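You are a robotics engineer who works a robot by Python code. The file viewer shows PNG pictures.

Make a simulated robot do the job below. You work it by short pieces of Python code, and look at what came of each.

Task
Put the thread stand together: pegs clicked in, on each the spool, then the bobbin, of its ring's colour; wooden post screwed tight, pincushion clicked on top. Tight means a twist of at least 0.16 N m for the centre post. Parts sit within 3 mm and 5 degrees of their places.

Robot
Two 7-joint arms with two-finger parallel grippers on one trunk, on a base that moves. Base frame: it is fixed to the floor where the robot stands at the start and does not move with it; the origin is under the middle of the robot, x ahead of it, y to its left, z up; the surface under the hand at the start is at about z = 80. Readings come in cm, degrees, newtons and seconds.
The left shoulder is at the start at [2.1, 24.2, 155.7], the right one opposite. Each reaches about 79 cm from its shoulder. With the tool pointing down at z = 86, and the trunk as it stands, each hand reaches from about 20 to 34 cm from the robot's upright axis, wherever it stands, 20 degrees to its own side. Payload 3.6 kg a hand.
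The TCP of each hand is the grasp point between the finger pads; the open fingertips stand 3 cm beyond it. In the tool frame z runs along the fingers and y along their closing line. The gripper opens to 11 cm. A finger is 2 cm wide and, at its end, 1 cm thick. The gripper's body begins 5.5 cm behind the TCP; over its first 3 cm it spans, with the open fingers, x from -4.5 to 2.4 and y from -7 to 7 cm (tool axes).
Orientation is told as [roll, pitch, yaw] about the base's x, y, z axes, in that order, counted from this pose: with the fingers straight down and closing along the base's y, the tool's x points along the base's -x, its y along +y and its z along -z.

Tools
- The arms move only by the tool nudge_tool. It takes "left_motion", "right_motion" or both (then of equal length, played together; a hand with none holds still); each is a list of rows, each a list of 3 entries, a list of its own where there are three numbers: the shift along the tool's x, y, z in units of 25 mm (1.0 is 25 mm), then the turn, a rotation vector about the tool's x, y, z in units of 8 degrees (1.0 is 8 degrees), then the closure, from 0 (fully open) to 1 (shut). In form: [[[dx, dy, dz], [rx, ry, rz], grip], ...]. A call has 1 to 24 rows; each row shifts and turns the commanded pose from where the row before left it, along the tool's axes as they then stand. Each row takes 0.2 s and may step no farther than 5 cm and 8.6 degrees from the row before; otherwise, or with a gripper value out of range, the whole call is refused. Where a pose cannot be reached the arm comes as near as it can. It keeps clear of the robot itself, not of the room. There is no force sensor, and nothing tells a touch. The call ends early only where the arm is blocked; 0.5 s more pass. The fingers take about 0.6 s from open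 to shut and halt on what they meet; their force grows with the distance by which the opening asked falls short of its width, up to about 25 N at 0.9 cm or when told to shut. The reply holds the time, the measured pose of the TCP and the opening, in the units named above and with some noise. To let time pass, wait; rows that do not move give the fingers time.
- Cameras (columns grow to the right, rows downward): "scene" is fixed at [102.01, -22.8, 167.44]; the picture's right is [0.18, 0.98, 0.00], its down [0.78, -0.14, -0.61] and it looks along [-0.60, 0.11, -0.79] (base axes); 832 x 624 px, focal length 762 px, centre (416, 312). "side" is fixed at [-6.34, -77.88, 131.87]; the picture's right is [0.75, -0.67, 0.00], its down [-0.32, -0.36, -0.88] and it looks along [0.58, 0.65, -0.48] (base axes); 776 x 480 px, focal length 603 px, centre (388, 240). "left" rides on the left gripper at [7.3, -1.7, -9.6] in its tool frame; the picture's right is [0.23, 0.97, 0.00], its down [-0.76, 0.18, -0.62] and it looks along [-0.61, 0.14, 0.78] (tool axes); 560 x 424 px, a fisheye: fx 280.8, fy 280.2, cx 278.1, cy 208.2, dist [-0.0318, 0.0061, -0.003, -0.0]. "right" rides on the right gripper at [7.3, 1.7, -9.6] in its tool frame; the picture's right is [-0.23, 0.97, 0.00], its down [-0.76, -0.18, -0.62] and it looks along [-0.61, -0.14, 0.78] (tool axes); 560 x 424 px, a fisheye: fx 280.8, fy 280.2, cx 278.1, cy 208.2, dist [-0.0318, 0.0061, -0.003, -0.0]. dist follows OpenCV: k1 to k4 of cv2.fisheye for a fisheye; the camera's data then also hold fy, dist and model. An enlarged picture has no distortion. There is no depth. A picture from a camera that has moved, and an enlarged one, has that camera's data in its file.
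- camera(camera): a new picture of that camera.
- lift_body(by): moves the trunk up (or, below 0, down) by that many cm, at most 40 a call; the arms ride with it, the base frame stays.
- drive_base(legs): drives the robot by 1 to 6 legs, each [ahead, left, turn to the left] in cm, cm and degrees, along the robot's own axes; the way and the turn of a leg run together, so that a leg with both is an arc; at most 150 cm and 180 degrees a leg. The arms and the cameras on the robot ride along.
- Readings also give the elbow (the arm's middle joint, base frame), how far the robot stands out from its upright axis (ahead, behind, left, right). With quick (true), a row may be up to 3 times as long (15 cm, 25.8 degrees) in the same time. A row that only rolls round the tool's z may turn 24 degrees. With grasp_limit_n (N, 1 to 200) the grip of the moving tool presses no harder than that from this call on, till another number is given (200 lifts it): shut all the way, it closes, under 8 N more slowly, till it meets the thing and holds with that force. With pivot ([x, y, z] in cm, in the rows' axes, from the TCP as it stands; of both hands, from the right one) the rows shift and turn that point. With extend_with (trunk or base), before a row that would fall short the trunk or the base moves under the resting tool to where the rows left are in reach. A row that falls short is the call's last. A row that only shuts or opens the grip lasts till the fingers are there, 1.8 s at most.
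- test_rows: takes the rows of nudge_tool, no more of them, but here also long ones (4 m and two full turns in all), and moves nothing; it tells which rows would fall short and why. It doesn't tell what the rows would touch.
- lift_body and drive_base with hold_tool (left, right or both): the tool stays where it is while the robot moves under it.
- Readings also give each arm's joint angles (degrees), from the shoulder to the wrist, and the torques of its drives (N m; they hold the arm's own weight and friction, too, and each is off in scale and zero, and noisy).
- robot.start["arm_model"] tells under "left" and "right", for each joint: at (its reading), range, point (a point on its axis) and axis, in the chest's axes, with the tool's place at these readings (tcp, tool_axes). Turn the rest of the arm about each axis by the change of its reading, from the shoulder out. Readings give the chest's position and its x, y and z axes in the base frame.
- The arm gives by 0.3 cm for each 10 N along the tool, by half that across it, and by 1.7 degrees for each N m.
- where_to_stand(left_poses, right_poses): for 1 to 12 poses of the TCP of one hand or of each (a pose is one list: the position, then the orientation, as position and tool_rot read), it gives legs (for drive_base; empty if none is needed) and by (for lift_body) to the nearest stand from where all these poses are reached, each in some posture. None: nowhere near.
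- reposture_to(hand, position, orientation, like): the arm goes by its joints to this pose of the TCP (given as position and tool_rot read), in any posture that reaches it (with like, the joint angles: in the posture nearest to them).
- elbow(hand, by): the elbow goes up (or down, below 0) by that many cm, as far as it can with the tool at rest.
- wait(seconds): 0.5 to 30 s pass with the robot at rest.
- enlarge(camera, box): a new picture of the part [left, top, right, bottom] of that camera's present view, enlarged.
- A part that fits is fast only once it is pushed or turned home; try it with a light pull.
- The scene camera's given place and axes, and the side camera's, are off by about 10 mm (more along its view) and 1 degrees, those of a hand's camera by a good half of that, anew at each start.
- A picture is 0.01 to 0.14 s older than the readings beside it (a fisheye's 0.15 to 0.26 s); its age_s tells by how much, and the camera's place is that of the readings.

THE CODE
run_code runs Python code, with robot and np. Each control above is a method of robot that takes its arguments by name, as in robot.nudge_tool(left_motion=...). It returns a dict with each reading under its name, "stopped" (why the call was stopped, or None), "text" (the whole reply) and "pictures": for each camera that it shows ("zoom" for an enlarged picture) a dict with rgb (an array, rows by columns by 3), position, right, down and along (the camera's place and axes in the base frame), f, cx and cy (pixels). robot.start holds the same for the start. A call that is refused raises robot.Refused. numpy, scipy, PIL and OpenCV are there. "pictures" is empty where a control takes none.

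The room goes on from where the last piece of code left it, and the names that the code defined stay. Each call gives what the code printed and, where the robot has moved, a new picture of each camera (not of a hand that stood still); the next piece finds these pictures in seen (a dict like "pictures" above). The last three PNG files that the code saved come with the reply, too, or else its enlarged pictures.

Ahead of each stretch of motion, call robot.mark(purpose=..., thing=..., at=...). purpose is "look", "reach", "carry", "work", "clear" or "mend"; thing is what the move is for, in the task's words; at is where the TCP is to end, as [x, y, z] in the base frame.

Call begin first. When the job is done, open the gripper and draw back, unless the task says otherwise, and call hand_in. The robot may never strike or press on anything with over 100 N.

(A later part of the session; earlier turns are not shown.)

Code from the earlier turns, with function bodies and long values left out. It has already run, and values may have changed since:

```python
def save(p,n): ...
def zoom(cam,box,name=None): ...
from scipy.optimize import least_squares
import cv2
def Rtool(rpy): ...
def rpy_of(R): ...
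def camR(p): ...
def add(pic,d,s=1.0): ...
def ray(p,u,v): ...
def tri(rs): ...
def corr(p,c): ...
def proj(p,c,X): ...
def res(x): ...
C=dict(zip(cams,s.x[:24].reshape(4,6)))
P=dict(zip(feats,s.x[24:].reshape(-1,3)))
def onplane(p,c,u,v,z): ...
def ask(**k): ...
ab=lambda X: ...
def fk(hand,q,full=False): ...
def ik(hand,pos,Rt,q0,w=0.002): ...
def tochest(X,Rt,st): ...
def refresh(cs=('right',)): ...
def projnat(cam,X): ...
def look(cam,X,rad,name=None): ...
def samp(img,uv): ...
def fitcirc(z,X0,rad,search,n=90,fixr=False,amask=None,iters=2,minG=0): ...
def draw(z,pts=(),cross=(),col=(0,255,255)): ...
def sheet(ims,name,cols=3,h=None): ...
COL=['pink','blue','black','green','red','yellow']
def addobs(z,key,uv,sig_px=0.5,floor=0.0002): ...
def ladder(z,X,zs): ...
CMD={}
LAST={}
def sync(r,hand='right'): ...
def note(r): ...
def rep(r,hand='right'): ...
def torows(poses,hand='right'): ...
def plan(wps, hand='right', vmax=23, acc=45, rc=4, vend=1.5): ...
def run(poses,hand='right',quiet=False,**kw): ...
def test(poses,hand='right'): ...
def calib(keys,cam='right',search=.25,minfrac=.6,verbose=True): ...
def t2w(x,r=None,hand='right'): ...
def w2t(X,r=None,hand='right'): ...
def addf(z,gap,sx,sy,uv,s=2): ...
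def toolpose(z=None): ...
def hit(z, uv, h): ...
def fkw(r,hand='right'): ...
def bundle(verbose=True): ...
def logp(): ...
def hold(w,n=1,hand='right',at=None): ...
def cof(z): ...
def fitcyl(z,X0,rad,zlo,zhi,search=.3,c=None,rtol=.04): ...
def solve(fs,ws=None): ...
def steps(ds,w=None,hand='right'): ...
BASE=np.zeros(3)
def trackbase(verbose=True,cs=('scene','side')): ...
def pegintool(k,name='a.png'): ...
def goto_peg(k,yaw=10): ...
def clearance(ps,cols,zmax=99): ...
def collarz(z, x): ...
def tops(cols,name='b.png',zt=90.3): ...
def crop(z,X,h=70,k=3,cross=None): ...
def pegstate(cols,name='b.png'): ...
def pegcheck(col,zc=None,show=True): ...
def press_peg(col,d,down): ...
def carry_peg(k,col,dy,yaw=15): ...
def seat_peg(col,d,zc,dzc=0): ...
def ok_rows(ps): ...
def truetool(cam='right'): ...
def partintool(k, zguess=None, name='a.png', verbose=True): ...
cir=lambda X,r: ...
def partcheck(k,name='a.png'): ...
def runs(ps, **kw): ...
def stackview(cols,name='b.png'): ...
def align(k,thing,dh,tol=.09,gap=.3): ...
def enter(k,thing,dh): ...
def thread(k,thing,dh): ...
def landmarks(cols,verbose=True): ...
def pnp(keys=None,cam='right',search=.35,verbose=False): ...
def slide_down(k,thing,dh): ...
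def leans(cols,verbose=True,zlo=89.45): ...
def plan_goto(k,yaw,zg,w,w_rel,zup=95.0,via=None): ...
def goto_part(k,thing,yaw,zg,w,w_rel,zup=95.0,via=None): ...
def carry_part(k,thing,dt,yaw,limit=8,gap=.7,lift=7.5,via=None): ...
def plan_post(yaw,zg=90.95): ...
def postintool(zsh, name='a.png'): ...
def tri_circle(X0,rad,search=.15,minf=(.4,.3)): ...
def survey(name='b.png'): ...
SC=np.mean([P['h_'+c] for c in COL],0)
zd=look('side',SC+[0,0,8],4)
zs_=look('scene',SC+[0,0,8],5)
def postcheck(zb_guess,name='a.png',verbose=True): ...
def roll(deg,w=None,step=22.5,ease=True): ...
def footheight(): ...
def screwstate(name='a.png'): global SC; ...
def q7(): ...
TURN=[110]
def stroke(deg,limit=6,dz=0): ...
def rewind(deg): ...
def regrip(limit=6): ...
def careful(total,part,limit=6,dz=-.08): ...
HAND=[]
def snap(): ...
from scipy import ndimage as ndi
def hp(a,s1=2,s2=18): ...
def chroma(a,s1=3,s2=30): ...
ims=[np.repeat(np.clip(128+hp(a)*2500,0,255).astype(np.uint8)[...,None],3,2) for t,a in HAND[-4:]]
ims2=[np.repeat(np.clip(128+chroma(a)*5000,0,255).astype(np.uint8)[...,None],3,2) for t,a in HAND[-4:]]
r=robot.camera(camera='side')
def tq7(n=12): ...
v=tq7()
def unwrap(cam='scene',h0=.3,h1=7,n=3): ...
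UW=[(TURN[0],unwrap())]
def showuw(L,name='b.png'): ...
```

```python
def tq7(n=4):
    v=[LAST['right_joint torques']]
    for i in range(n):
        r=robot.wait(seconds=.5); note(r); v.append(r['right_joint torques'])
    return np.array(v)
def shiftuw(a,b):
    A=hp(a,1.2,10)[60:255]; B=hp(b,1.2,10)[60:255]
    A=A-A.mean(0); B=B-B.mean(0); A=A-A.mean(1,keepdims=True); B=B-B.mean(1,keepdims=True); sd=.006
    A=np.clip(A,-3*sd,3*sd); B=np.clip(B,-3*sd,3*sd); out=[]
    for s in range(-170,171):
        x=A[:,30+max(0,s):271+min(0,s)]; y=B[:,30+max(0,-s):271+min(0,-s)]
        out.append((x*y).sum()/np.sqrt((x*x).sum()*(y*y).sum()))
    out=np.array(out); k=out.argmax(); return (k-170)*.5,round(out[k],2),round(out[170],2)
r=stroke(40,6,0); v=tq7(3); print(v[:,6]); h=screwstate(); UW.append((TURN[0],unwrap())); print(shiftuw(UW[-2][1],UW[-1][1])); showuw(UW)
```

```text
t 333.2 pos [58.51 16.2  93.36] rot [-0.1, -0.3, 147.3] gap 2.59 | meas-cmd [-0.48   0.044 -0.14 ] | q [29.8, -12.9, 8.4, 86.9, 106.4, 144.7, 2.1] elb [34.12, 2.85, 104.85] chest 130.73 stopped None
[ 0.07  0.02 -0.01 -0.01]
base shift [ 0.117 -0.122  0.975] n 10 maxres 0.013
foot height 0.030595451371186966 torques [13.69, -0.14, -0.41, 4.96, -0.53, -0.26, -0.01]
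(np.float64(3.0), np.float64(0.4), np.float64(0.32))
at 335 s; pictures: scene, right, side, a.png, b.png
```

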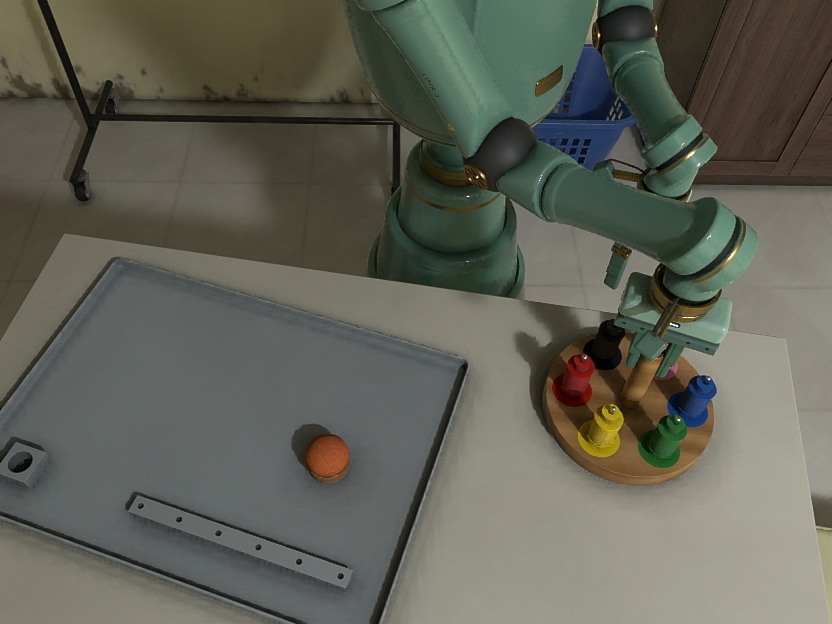

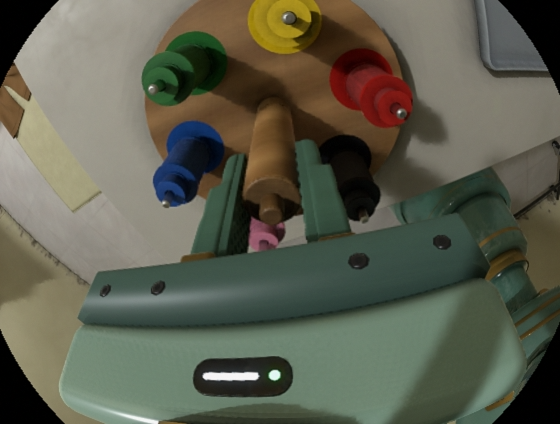

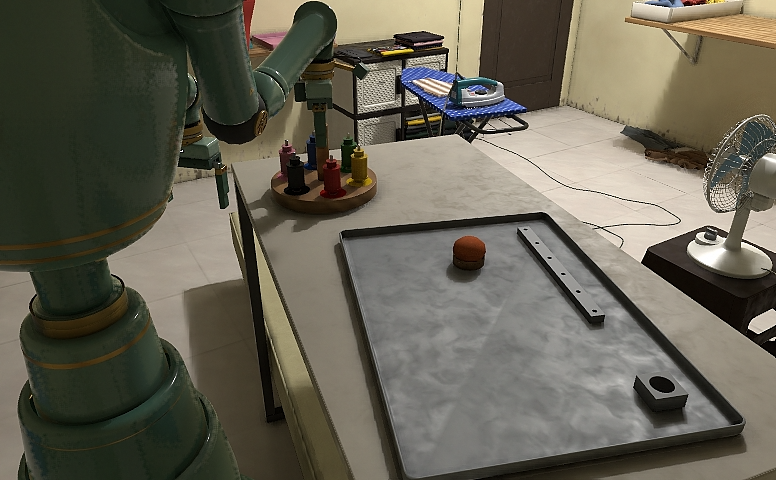

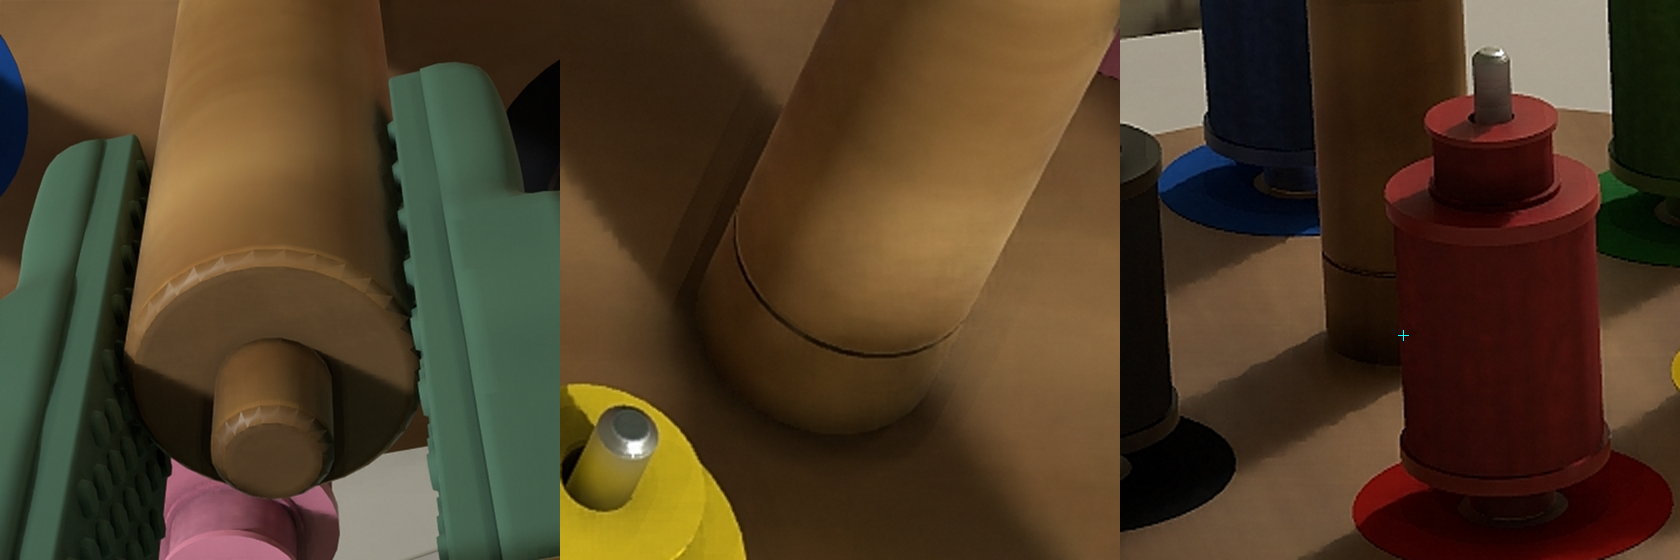

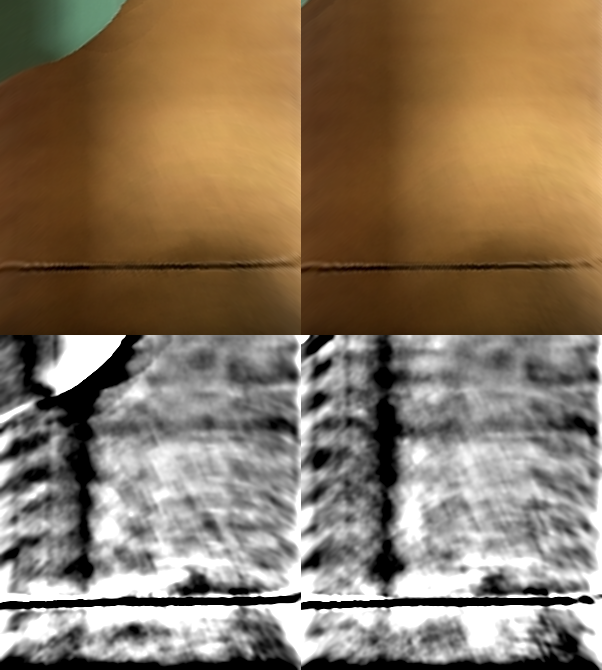

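```python
ps=hold(0,2)+steps([[0,0,-.12],[0,0,-.13]]); sv=list(CMD['right']); CMD['right']=list(ps[-1]); ps+=roll(10,step=5); CMD['right']=sv; assert ok_rows(ps)
robot.mark(purpose='work',thing='wooden post',at=list(ps[-1][0])); r=run(ps,grasp_limit_n=16); TURN[0]+=10
print(r['right_joint torques']); h=screwstate(); UW.append((TURN[0],unwrap())); print(shiftuw(UW[-2][1],UW[-1][1])); showuw(UW)
```

```text
t 336.4 pos [58.7  16.22 93.35] rot [-0.1, -0.1, 137.2] gap 2.51 | meas-cmd [-0.29   0.064  0.1  ] | q [29.7, -11.7, 7.0, 86.9, 107.6, 145.2, 12.8] elb [34.66, 2.55, 104.3] chest 130.71 stopped None
[11.37, -0.66, 0.1, 3.9, -0.47, -0.09, 0.13]
base shift [ 0.118 -0.122  0.966] n 11 maxres 0.015
foot height 0.03165298655900575 torques [11.37, -0.66, 0.1, 3.9, -0.47, -0.09, 0.13]
(np.float64(0.0), np.float64(0.86), np.float64(0.86))
at 336 s; pictures: scene, right, side, a.png, b.png
```

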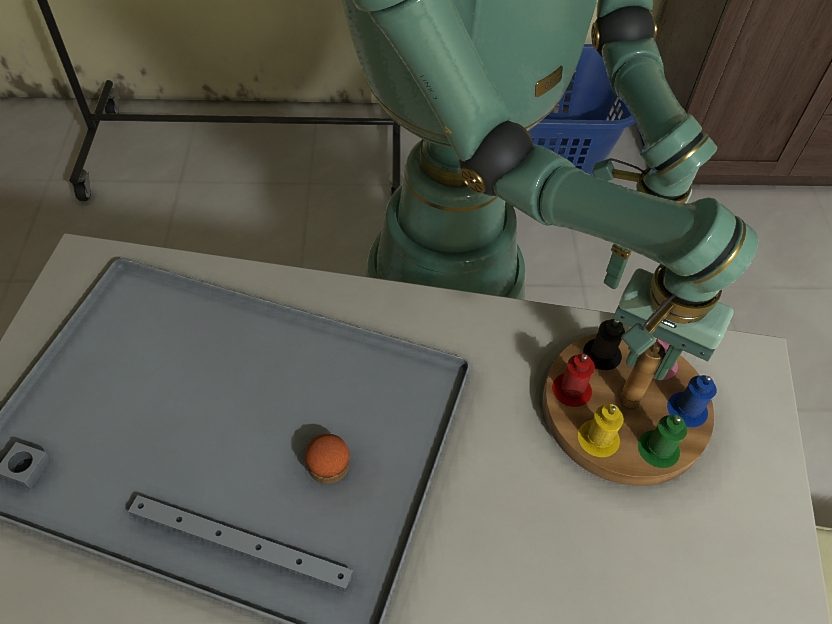

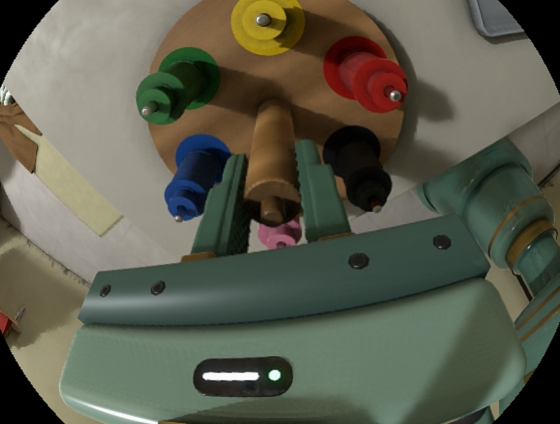

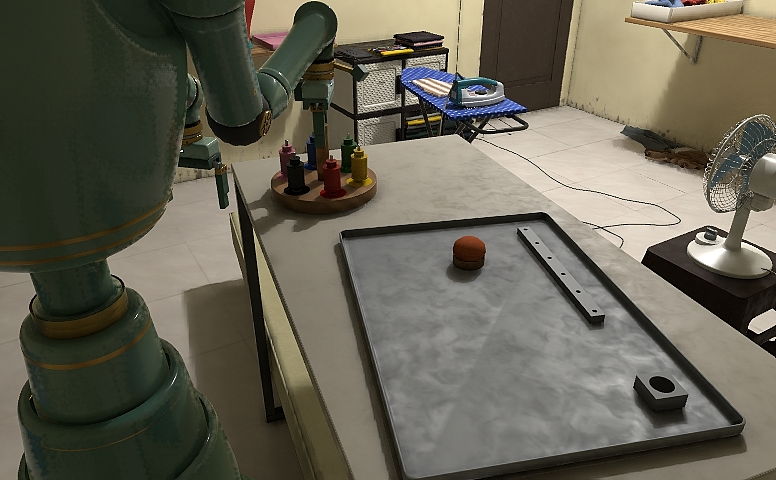

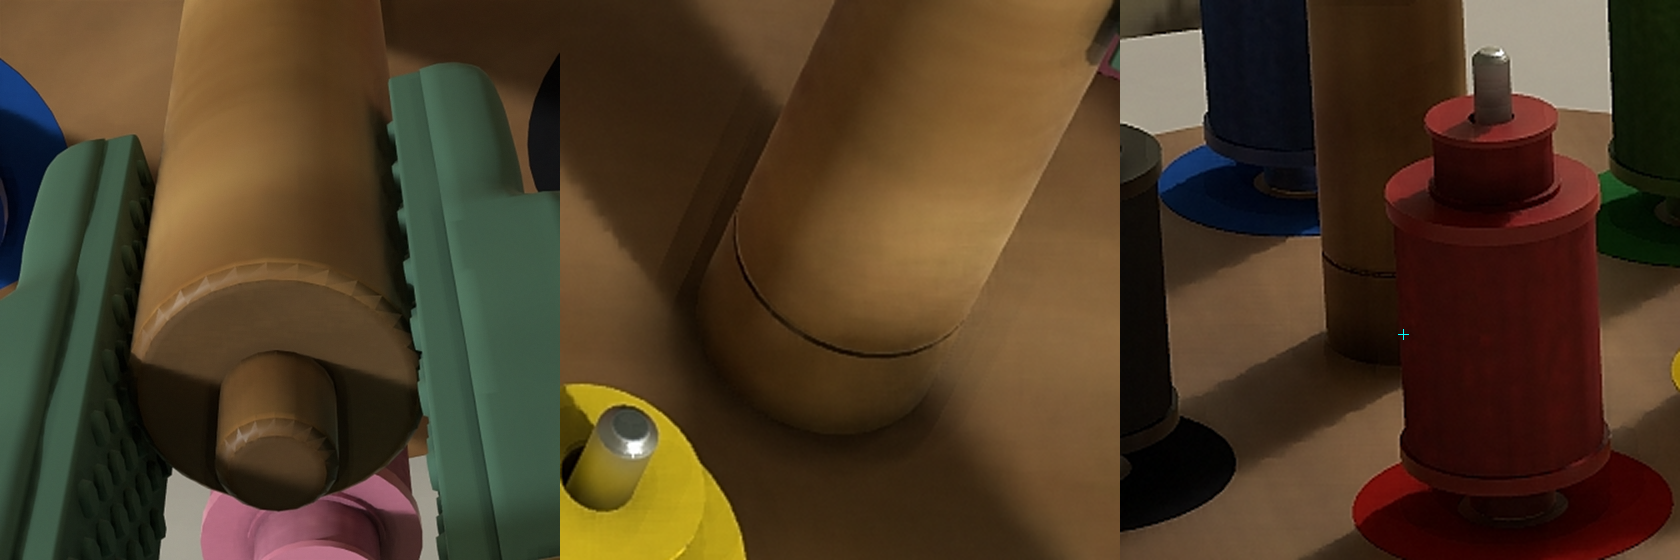

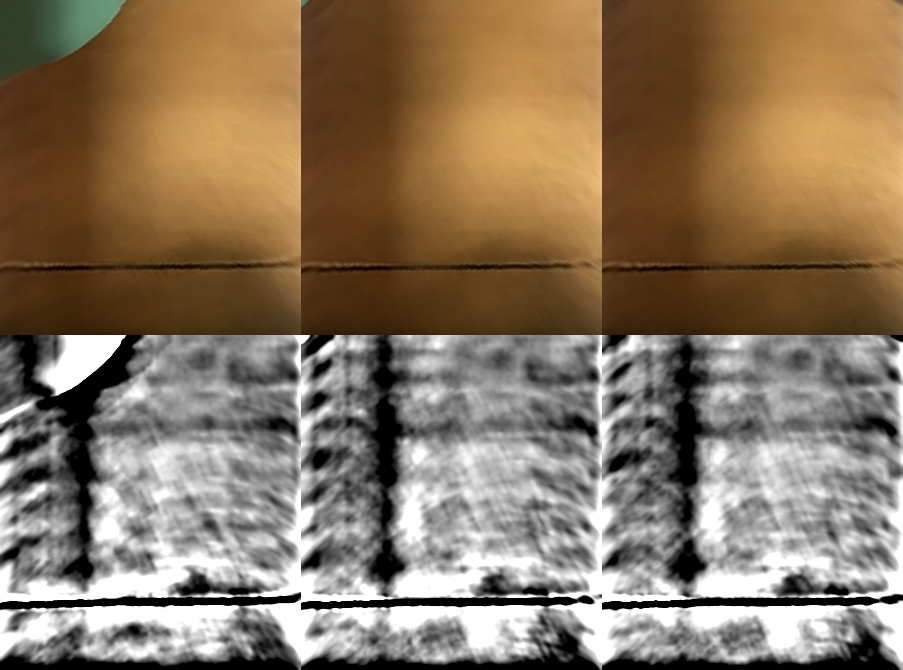

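```python
ps=hold(0,2)+steps([[0,0,-.12]]); sv=list(CMD['right']); CMD['right']=list(ps[-1]); ps+=roll(14,step=5); CMD['right']=sv; assert ok_rows(ps)
robot.mark(purpose='work',thing='wooden post',at=list(ps[-1][0])); r=run(ps,grasp_limit_n=25); TURN[0]+=14
print(r['right_joint torques']); h=screwstate(); UW.append((TURN[0],unwrap())); print(shiftuw(UW[-2][1],UW[-1][1])); showuw(UW)
```

```text
t 337.9 pos [58.83 16.26 93.35] rot [-0.2, 0.1, 123.9] gap 2.51 | meas-cmd [-0.16   0.104  0.22 ] | q [29.8, -12.5, 7.9, 86.6, 107.1, 144.1, 26.4] elb [34.04, 2.99, 104.72] chest 130.76 stopped None
[11.27, -0.78, 0.11, 3.92, -0.56, 0.0, 0.29]
base shift [ 0.118 -0.124  0.973] n 10 maxres 0.013
foot height 0.052330097024517463 torques [11.27, -0.78, 0.11, 3.92, -0.56, 0.0, 0.29]
(np.float64(0.0), np.float64(0.8), np.float64(0.8))
at 338 s; pictures: scene, right, side, a.png, b.png
```

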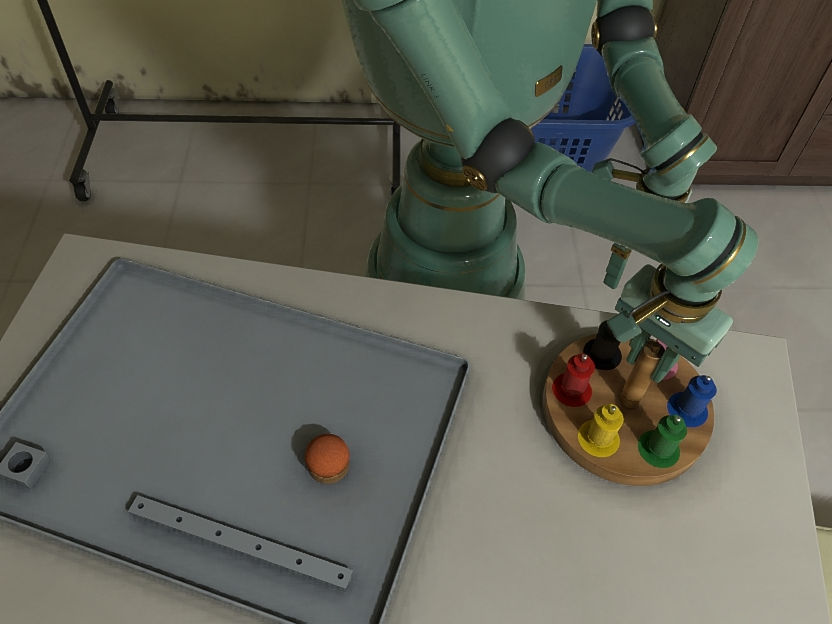

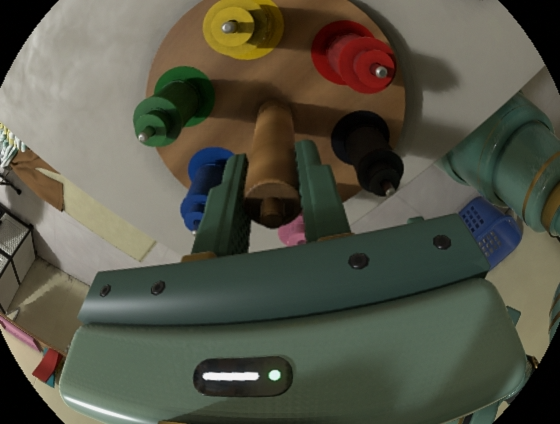

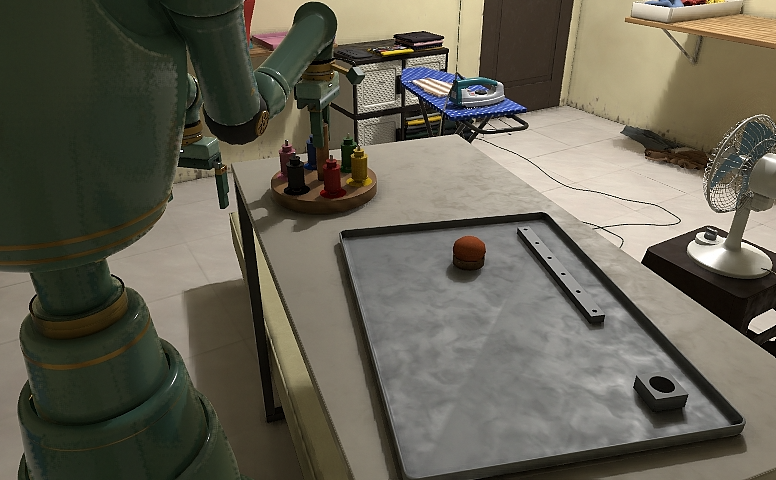

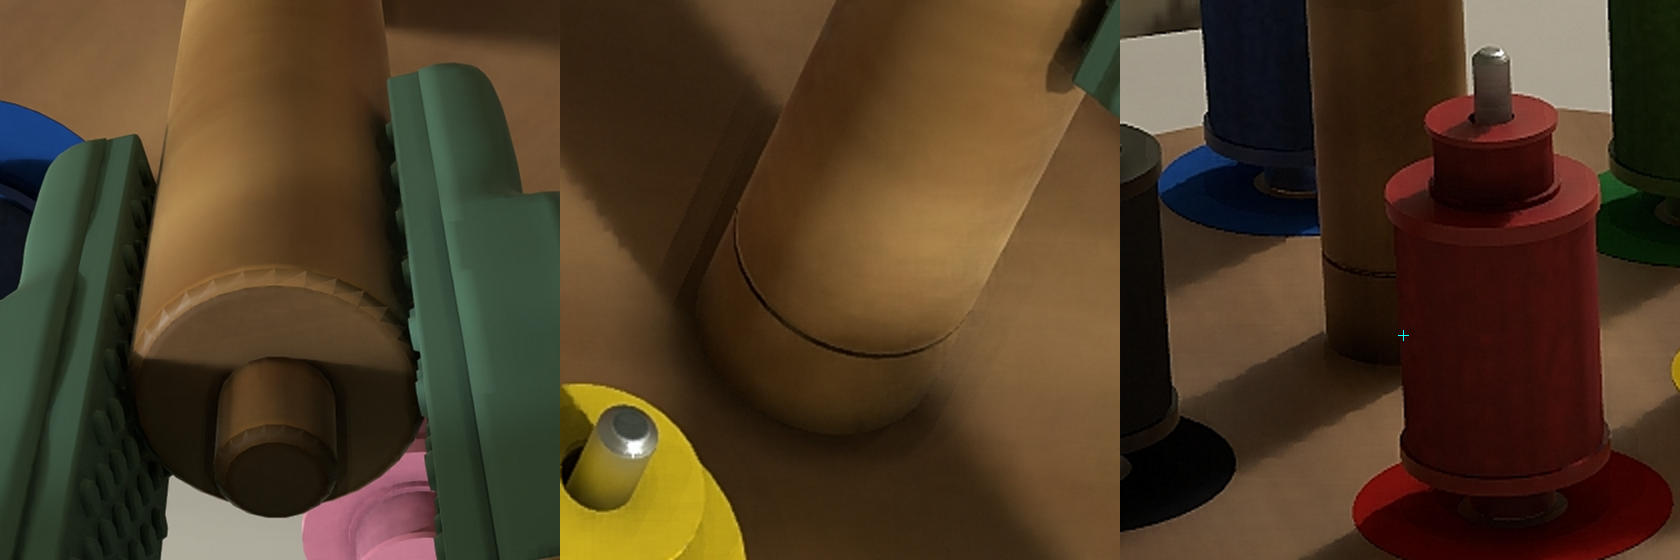

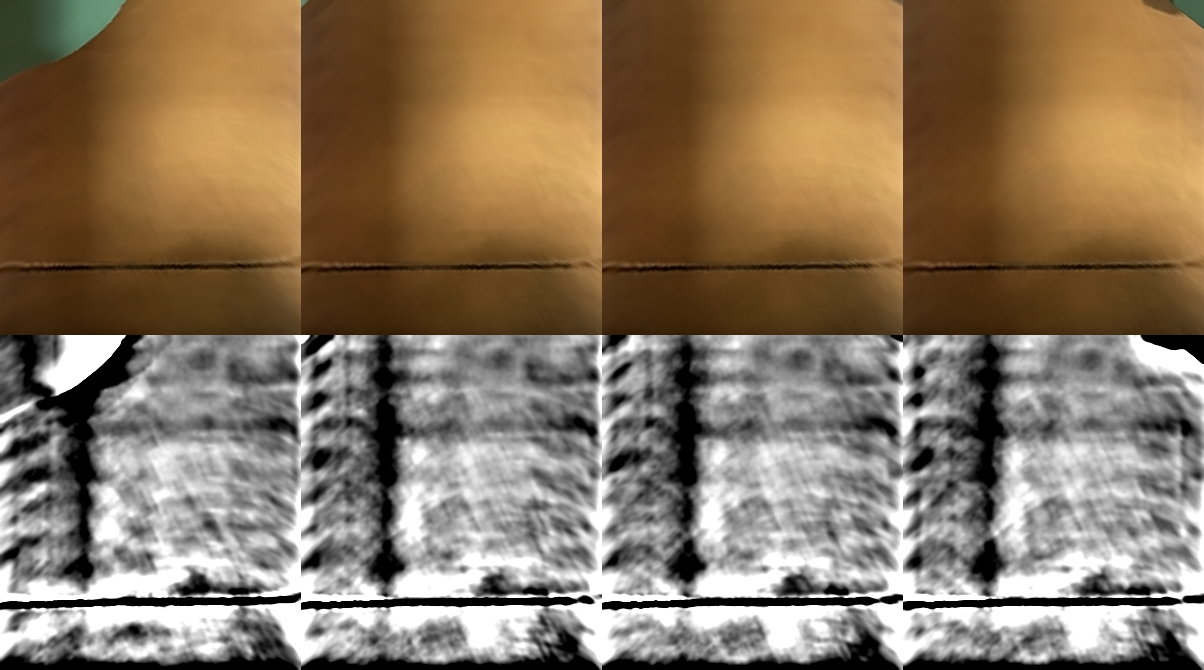

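```python
print(P['pin'], P['post'])
X=np.array([59.3,-21.3,82.]); za=look('scene',X,4); zb_=look('side',X,4); print(za['rgb'].shape,zb_['rgb'].shape)
sheet([za['rgb'],cv2.copyMakeBorder(zb_['rgb'],0,za['rgb'].shape[0]-zb_['rgb'].shape[0],0,0,cv2.BORDER_CONSTANT)],'a.png',2)
```

```text
[ 59.3 -21.3  84. ] [ 53.35 -59.22  92.7 ]
(624, 832, 3) (480, 776, 3)
at 338 s; pictures: a.png
```

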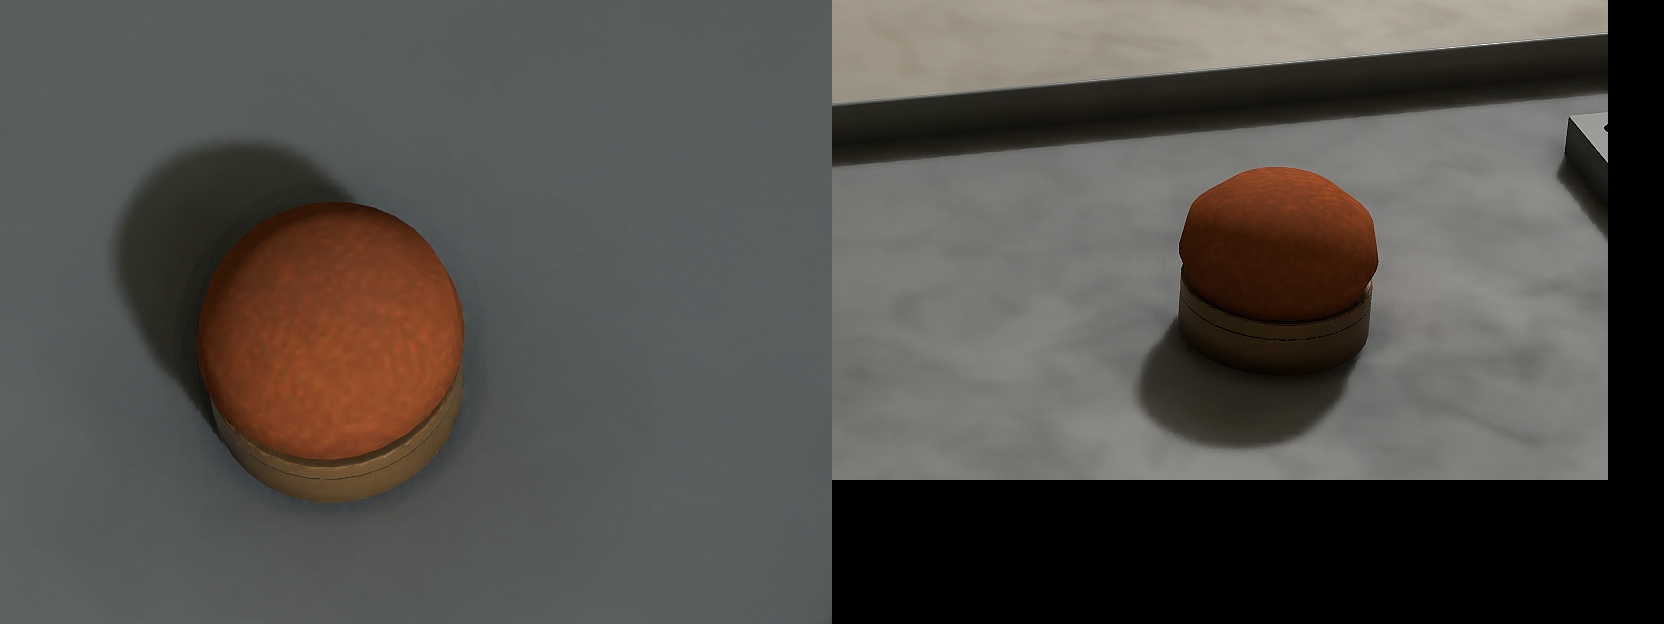

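```python
def ray(z,uv):
    o,R=corr(z,cof(z)); d=R@np.array([(uv[0]-z['cx'])/z['f'],(uv[1]-z['cy'])/z['f'],1]); return o,d/np.linalg.norm(d)
def sil(z,uv,X):  # horizontal distance of the ray from the upright axis through X, and the height there
    o,d=ray(z,uv); t=((X[:2]-o[:2])@d[:2])/(d[:2]@d[:2]); q=o+t*d; return np.linalg.norm(q[:2]-X[:2]),q[2]
def rs(x):
    X=np.array([x[0],x[1],0]); r=x[2]; e=[]
    for z,uv in((za,(210,400)),(za,(464,378)),(zb_,(347,305)),(zb_,(538,312))): e.append(sil(z,uv,X)[0]-r)
    for z,uv,h in((za,(335,502),x[3]),(zb_,(448,375),x[3]),(za,(330,467),x[4]),(zb_,(448,324),x[4])): e.append(np.linalg.norm(hit(z,uv,h)[:2]-X[:2])-r)
    return e
s=least_squares(rs,[59.3,-21.3,2.4,80.1,81.6]); print(s.x,s.fun)
PIN=np.array([s.x[0],s.x[1],s.x[3]])
for uv in((347,248),(546,255),(357,203),(540,218)): print('side dome',sil(zb_,uv,PIN))
for uv in((198,340),(464,325)): print('scene dome',sil(za,uv,PIN))
print('top',sil(zb_,(445,167),PIN))
z1=dict(za); z1['rgb']=draw(za,np.vstack([proj(za,cof(za),cir(PIN,s.x[2])),proj(za,cof(za),cir(np.array([*PIN[:2],s.x[4]]),s.x[2]))]))
z2=dict(zb_); z2['rgb']=draw(zb_,np.vstack([proj(zb_,cof(zb_),cir(PIN,s.x[2])),proj(zb_,cof(zb_),cir(np.array([*PIN[:2],s.x[4]]),s.x[2]))]+[proj(zb_,cof(zb_),PIN+[[0,0,h] for h in np.arange(0,5.1,.5)])]))
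sheet([crop(z1,PIN+[0,0,2],200,2,[]),crop(z2,PIN+[0,0,2],200,2,[])],'a.png',2)
```

```text
[ 59.555 -23.138   2.6    80.163  81.765] [ 0.005  0.01  -0.009 -0.002  0.015 -0.004 -0.02   0.005]
side dome (np.float64(2.6872692149069044), np.float64(82.41221103256277))
side dome (np.float64(2.6707836542674457), np.float64(82.67802806034308))
side dome (np.float64(2.493334603221998), np.float64(83.82947515353776))
side dome (np.float64(2.4213101232473564), np.float64(83.79697778491897))
scene dome (np.float64(2.612146567414458), np.float64(83.48430857352503))
scene dome (np.float64(2.7076012725387653), np.float64(82.2235766870821))
top (np.float64(0.2098206542929691), np.float64(85.09825788998455))
at 338 s; pictures: a.png
```

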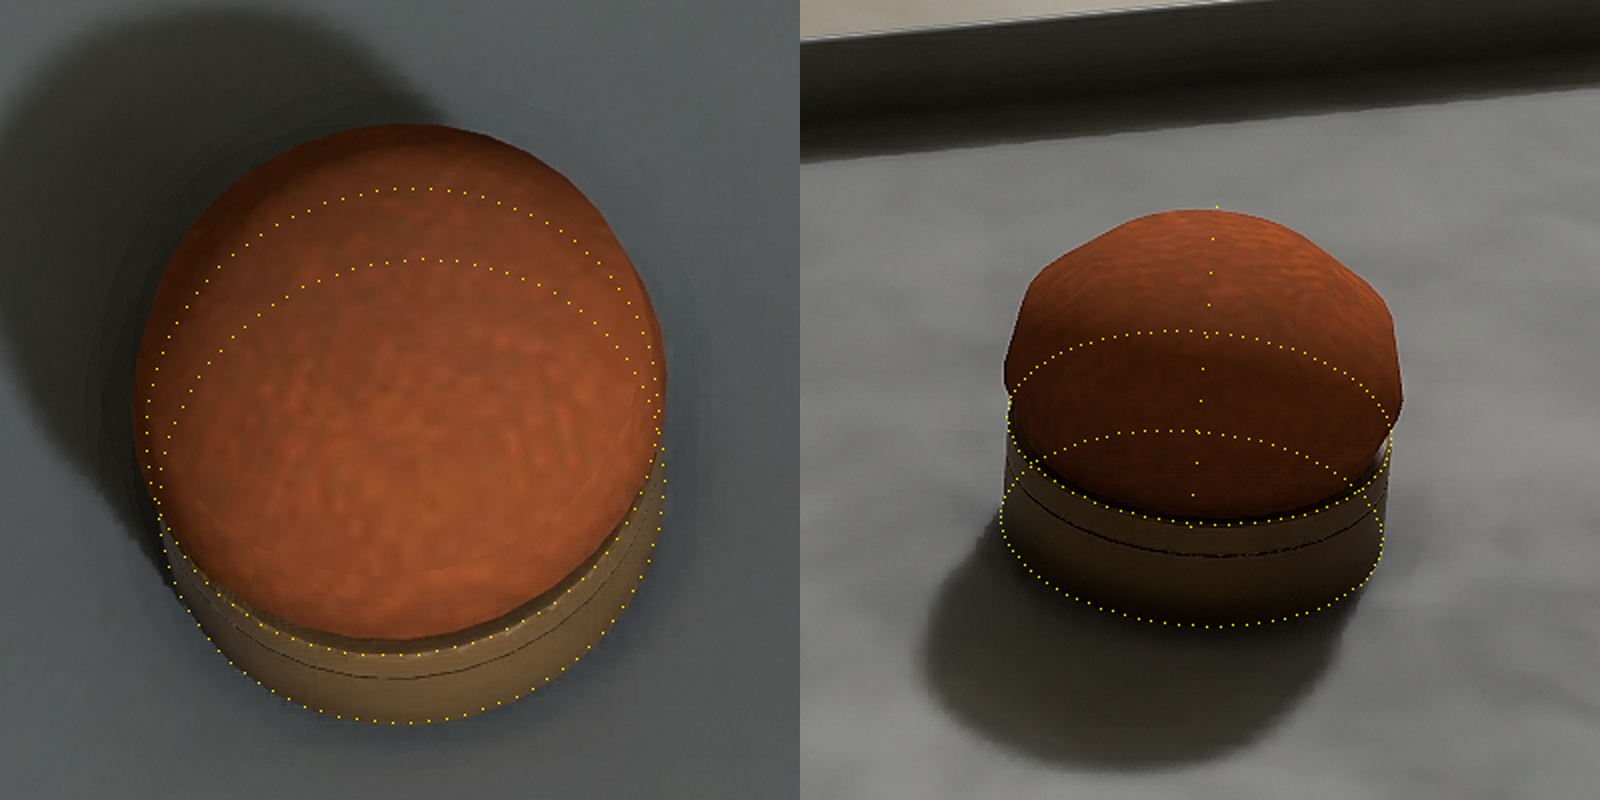

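```python
P['pin']=PIN.copy(); p0=CMD['right'][0].copy(); sv=list(CMD['right'])
a=hold(4.2,2); CMD['right']=list(a[-1])
b=plan([([p0[0],p0[1],103.0],None,5.5),([PIN[0]-.1,PIN[1]-.07,98],65,7.6),([PIN[0]-.1,PIN[1]-.07,89.5],65,7.6)],rc=[3.2,7])
CMD['right']=sv
for q in b: print(q[0].round(2),np.round(rpy_of(q[1]),1),round(q[2],1))
print(ok_rows(a+b))
k=next(i for i,q in enumerate(b) if q[0][2]>99)+1
print(k,len(a+b))
```

```text
[58.99 16.16 94.64] [  0.    0.  123.4] 4.4
[58.99 16.16 97.94] [  0.    0.  123.4] 4.8
[ 59.    15.22 102.21] [  0.    0.  123.4] 5.4
[ 59.04  11.6  102.42] [  0.    0.  116.6] 5.7
[ 59.1    7.05 101.84] [  0.    0.  109.9] 6.0
[ 59.15   2.5  101.27] [  0.    0.  103.1] 6.2
[ 59.21  -2.05 100.69] [ 0.   0.  96.4] 6.5
[ 59.26  -6.6  100.11] [ 0.   0.  89.6] 6.7
[ 59.31 -11.15  99.53] [ 0.   0.  82.9] 7.0
[ 59.37 -15.7   98.95] [ 0.   0.  76.1] 7.2
[ 59.41 -19.14  98.13] [ 0.   0.  68.4] 7.5
[ 59.44 -21.96  95.83] [ 0.  0. 65.] 7.6
[ 59.45 -23.1   92.62] [ 0.  0. 65.] 7.6
[ 59.45 -23.21  90.43] [ 0.  0. 65.] 7.6
[ 59.45 -23.21  89.5 ] [ 0.  0. 65.] 7.6
True
3 17
at 338 s; pictures: scene, side
```

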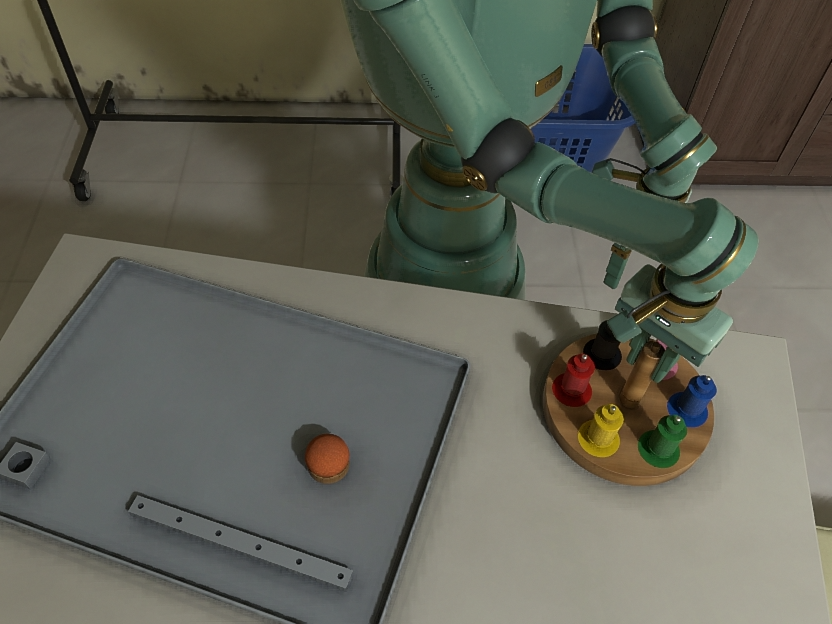

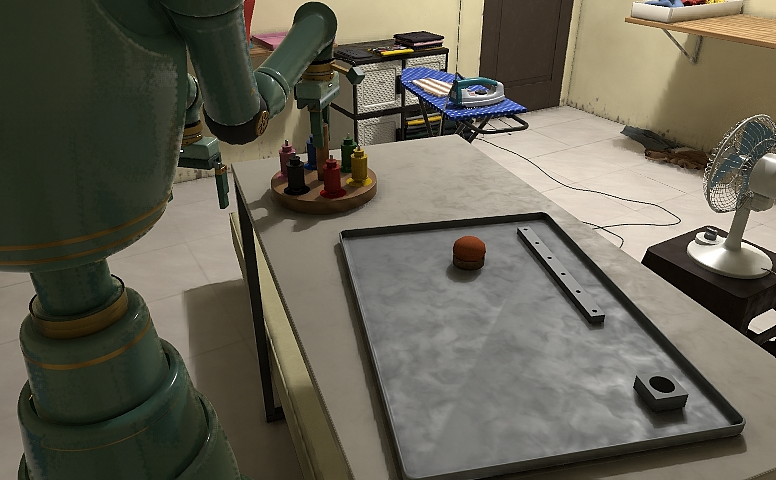

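```python
robot.mark(purpose='clear',thing='wooden post',at=list(a[-1][0])); run(a,quiet=True)
robot.mark(purpose='reach',thing='pincushion',at=[PIN[0]-.1,PIN[1]-.07,83.9]); r=runs(b)
refresh(['right','side','scene']); trackbase(); SC=np.mean([P['h_'+c] for c in COL],0)
zr=look('right',PIN+[0,0,1.5],4); p,R=toolpose()
im=draw(zr,np.vstack([proj(zr,C['right'],cir(PIN+[0,0,h],rr)) for h,rr in((0,2.6),(1.6,2.6),(2.35,2.68))]))
zs_=look('scene',SC+[0,0,11],2.5); zd=look('side',SC+[0,0,11],2.5)
sheet([im,crop(zs_,SC+[0,0,11.5],140,2,[SC+[0,0,11.5],SC+[0,0,12.55]]),crop(zd,SC+[0,0,11.5],140,2,[SC+[0,0,11.5],SC+[0,0,12.55]])],'a.png',3)
```

```text
t 343.4 pos [ 59.25 -23.24  89.27] rot [0.1, -0.1, 65.2] gap 7.6 | meas-cmd [-0.205 -0.032 -0.23 ] | q [-3.0, 20.2, 40.6, 101.2, 147.4, 139.0, 62.4] elb [31.07, -22.55, 101.87] chest 130.67 stopped None
base shift [ 0.116 -0.125  0.977] n 6 maxres 0.014
Traceback (most recent call last):
  File "code96", line 5, in <module>
    im=draw(zr,np.vstack([proj(zr,C['right'],cir(PIN+[0,0,h],rr)) for h,rr in((0,2.6),(1.6,2.6),(2.35,2.68))]))
                                             ~~~^^^^^^^^^^^^^^^^
  File "code45", line 5, in <lambda>
    a=np.linspace(0,2*np.pi,90); cir=lambda X,r:X+r*np.stack([np.cos(a),np.sin(a),0*a],1)
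                                                              ~~~~~~^^^
ValueError: setting an array element with a sequence. The requested array has an inhomogeneous shape after 2 dimensions. The detected shape was (2, 3) + inhomogeneous part.
at 343 s; pictures: scene, right, side, 1889_zoom.png, 1890_zoom.png, 1891_zoom.png
```

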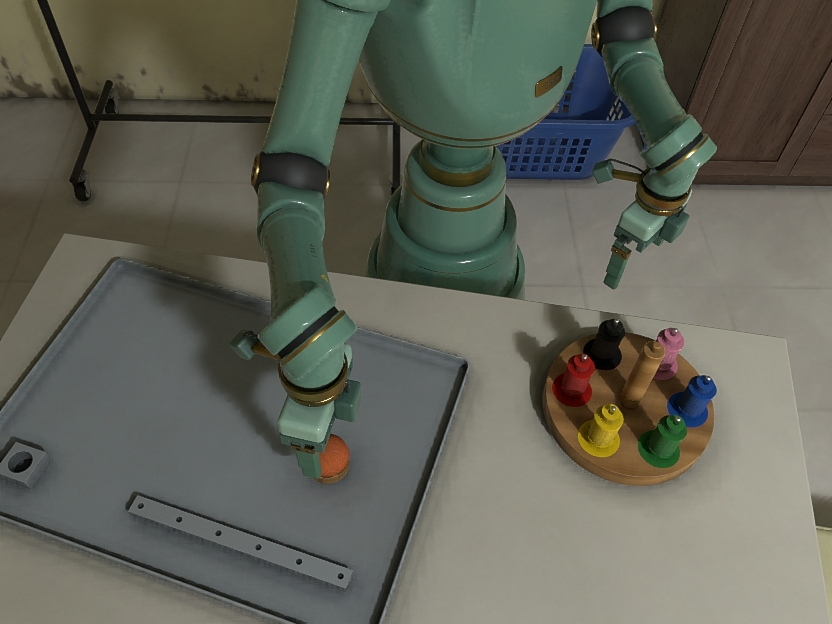

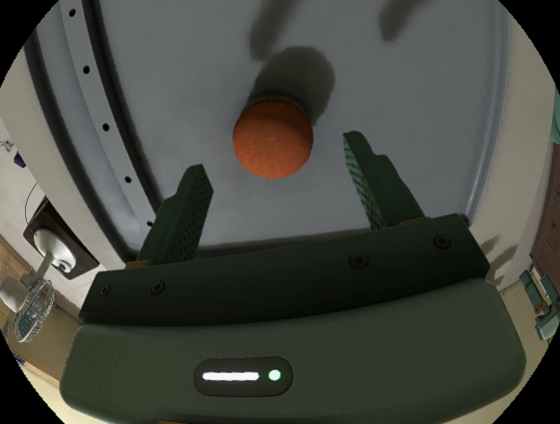

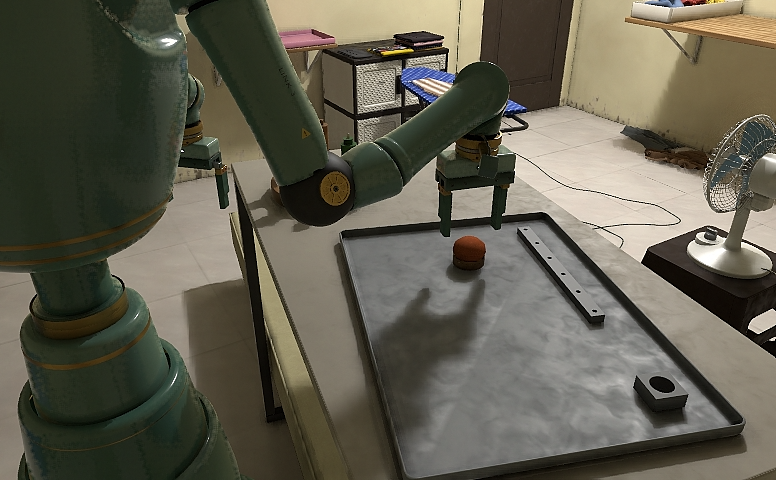

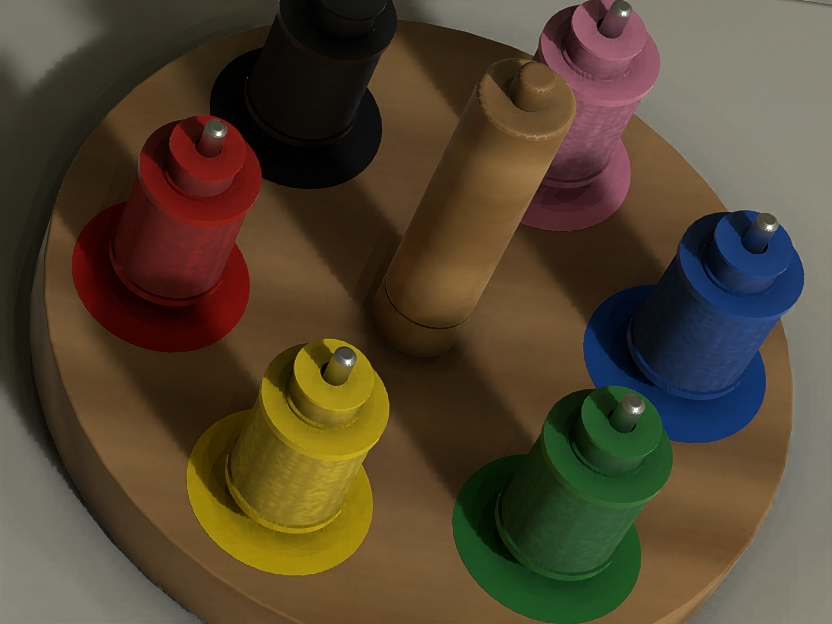

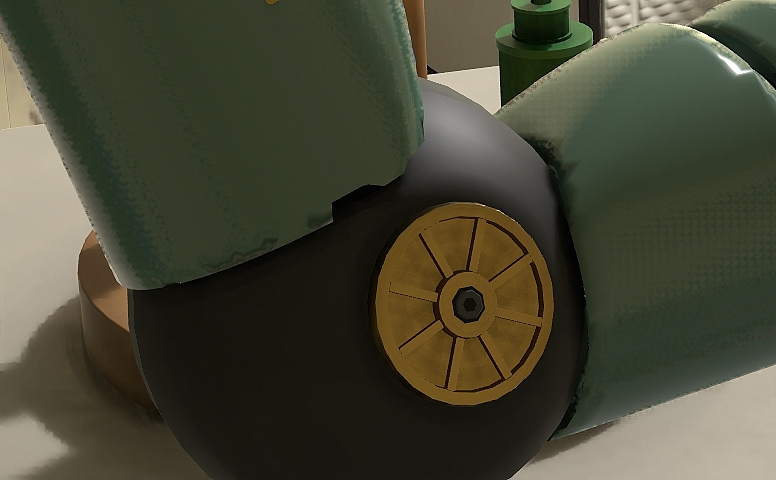

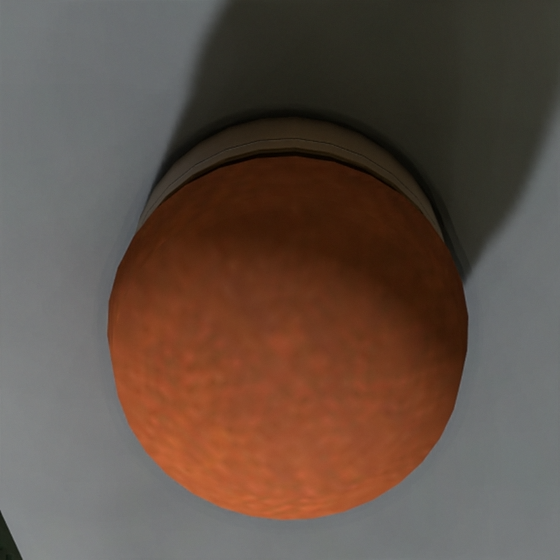

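```python
def cir(X,r):
    t=np.linspace(0,2*np.pi,90); return X+r*np.stack([np.cos(t),np.sin(t),0*t],1)
p,R=toolpose(); az=np.arctan2(R[1,0],R[0,0])
f0=fitcirc(zr,PIN,2.6,.4,fixr=True,iters=3,amask=lambda t:np.cos(t-az)>.5)
print('bottom edge',f0['X']-PIN,f0['frac'],'in tool',(f0['X']-p)@R)
f1=fitcirc(zr,PIN+[0,0,2.35],2.68,.4,iters=3,amask=lambda t:(np.cos(t-az)<.75)&(np.cos(t-az)>-.2)); print('dome',f1['X']-PIN,f1['r'],f1['frac'])
im=draw(zr,np.vstack([proj(zr,C['right'],cir(f0['X']+[0,0,h],rr)) for h,rr in((0,2.6),(1.6,2.6),(2.35,2.68),(3.65,2.45))]))
zs_=look('scene',SC+[0,0,11],2.5)
fs=fitcirc(zs_,SC+[0,0,11.45],1.28,.25,iters=3); ft=fitcirc(zs_,SC+[0,0,12.5],.47,.15,iters=3)
print('shoulder',fs['X']-SC,fs['r'],fs['frac'],'tenon',ft['X']-SC,ft['r'],ft['frac'])
z2=dict(zs_); z2['rgb']=draw(zs_,np.vstack([fs['pts'],ft['pts']]))
sheet([im,crop(z2,SC+[0,0,11.5],140,2,[SC+[0,0,11.5],SC+[0,0,12.55]])],'a.png',2); print(p,rpy_of(R),SC)
```

```text
bottom edge [0.087 0.195 0.   ] 0.25555555555555554 in tool [-0.303 -0.205  9.289]
dome [0.07  0.206 2.35 ] 2.719907001718235 0.23333333333333334
shoulder [ 0.029 -0.018 11.45 ] 1.3141148793287813 0.5111111111111111 tenon [-0.037  0.015 12.5  ] 0.4279689807897512 0.4444444444444444
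[ 59.327 -23.148  89.451] [ 0.041 -0.096 65.087] [58.962 16.187 82.499]
at 343 s; pictures: a.png
```

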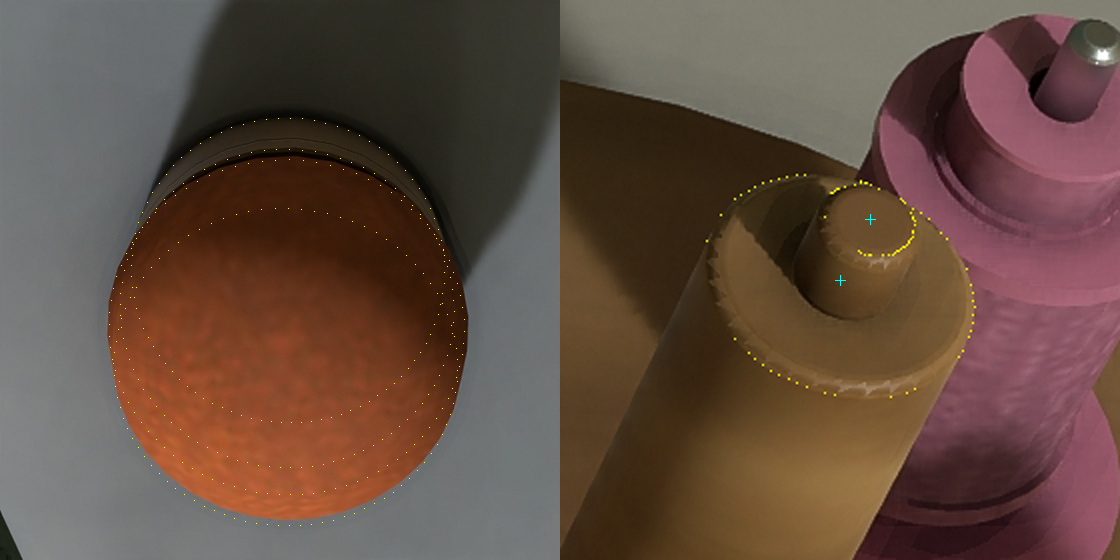

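```python
p0=CMD['right'][0].copy(); G=np.array([p0[0]+.2,p0[1]+.06,83.85]); sv=list(CMD['right'])
ps=plan([(G+[0,0,2.5],None,7.2),(G,None,6.8)],vmax=12,rc=1.5); ps+=hold(5.6,1,at=ps[-1])+hold(0,1,at=ps[-1]); assert ok_rows(ps)
robot.mark(purpose='reach',thing='pincushion',at=list(G)); r=runs(ps,grasp_limit_n=25)
refresh(['right','side','scene']); p,R=toolpose(); az=np.arctan2(R[1,0],R[0,0])
zr=look('right',PIN+[0,0,2],4); za=look('scene',PIN+[0,0,2],4); zb_=look('side',PIN+[0,0,2],4)
sheet([zr['rgb'],crop(za,PIN+[0,0,2],280,1,[]),cv2.resize(crop(zb_,PIN+[0,0,2],200,1,[]),(560,560))],'a.png',3)
```

```text
t 345.9 pos [ 59.46 -23.27  83.95] rot [0.0, 0.1, 65.2] gap 5.19 | meas-cmd [-0.195 -0.122  0.1  ] | q [3.2, 12.0, 46.0, 92.0, 144.5, 125.2, 60.6] elb [31.2, -17.55, 100.58] chest 130.7 stopped None
at 346 s; pictures: scene, right, side, a.png
```

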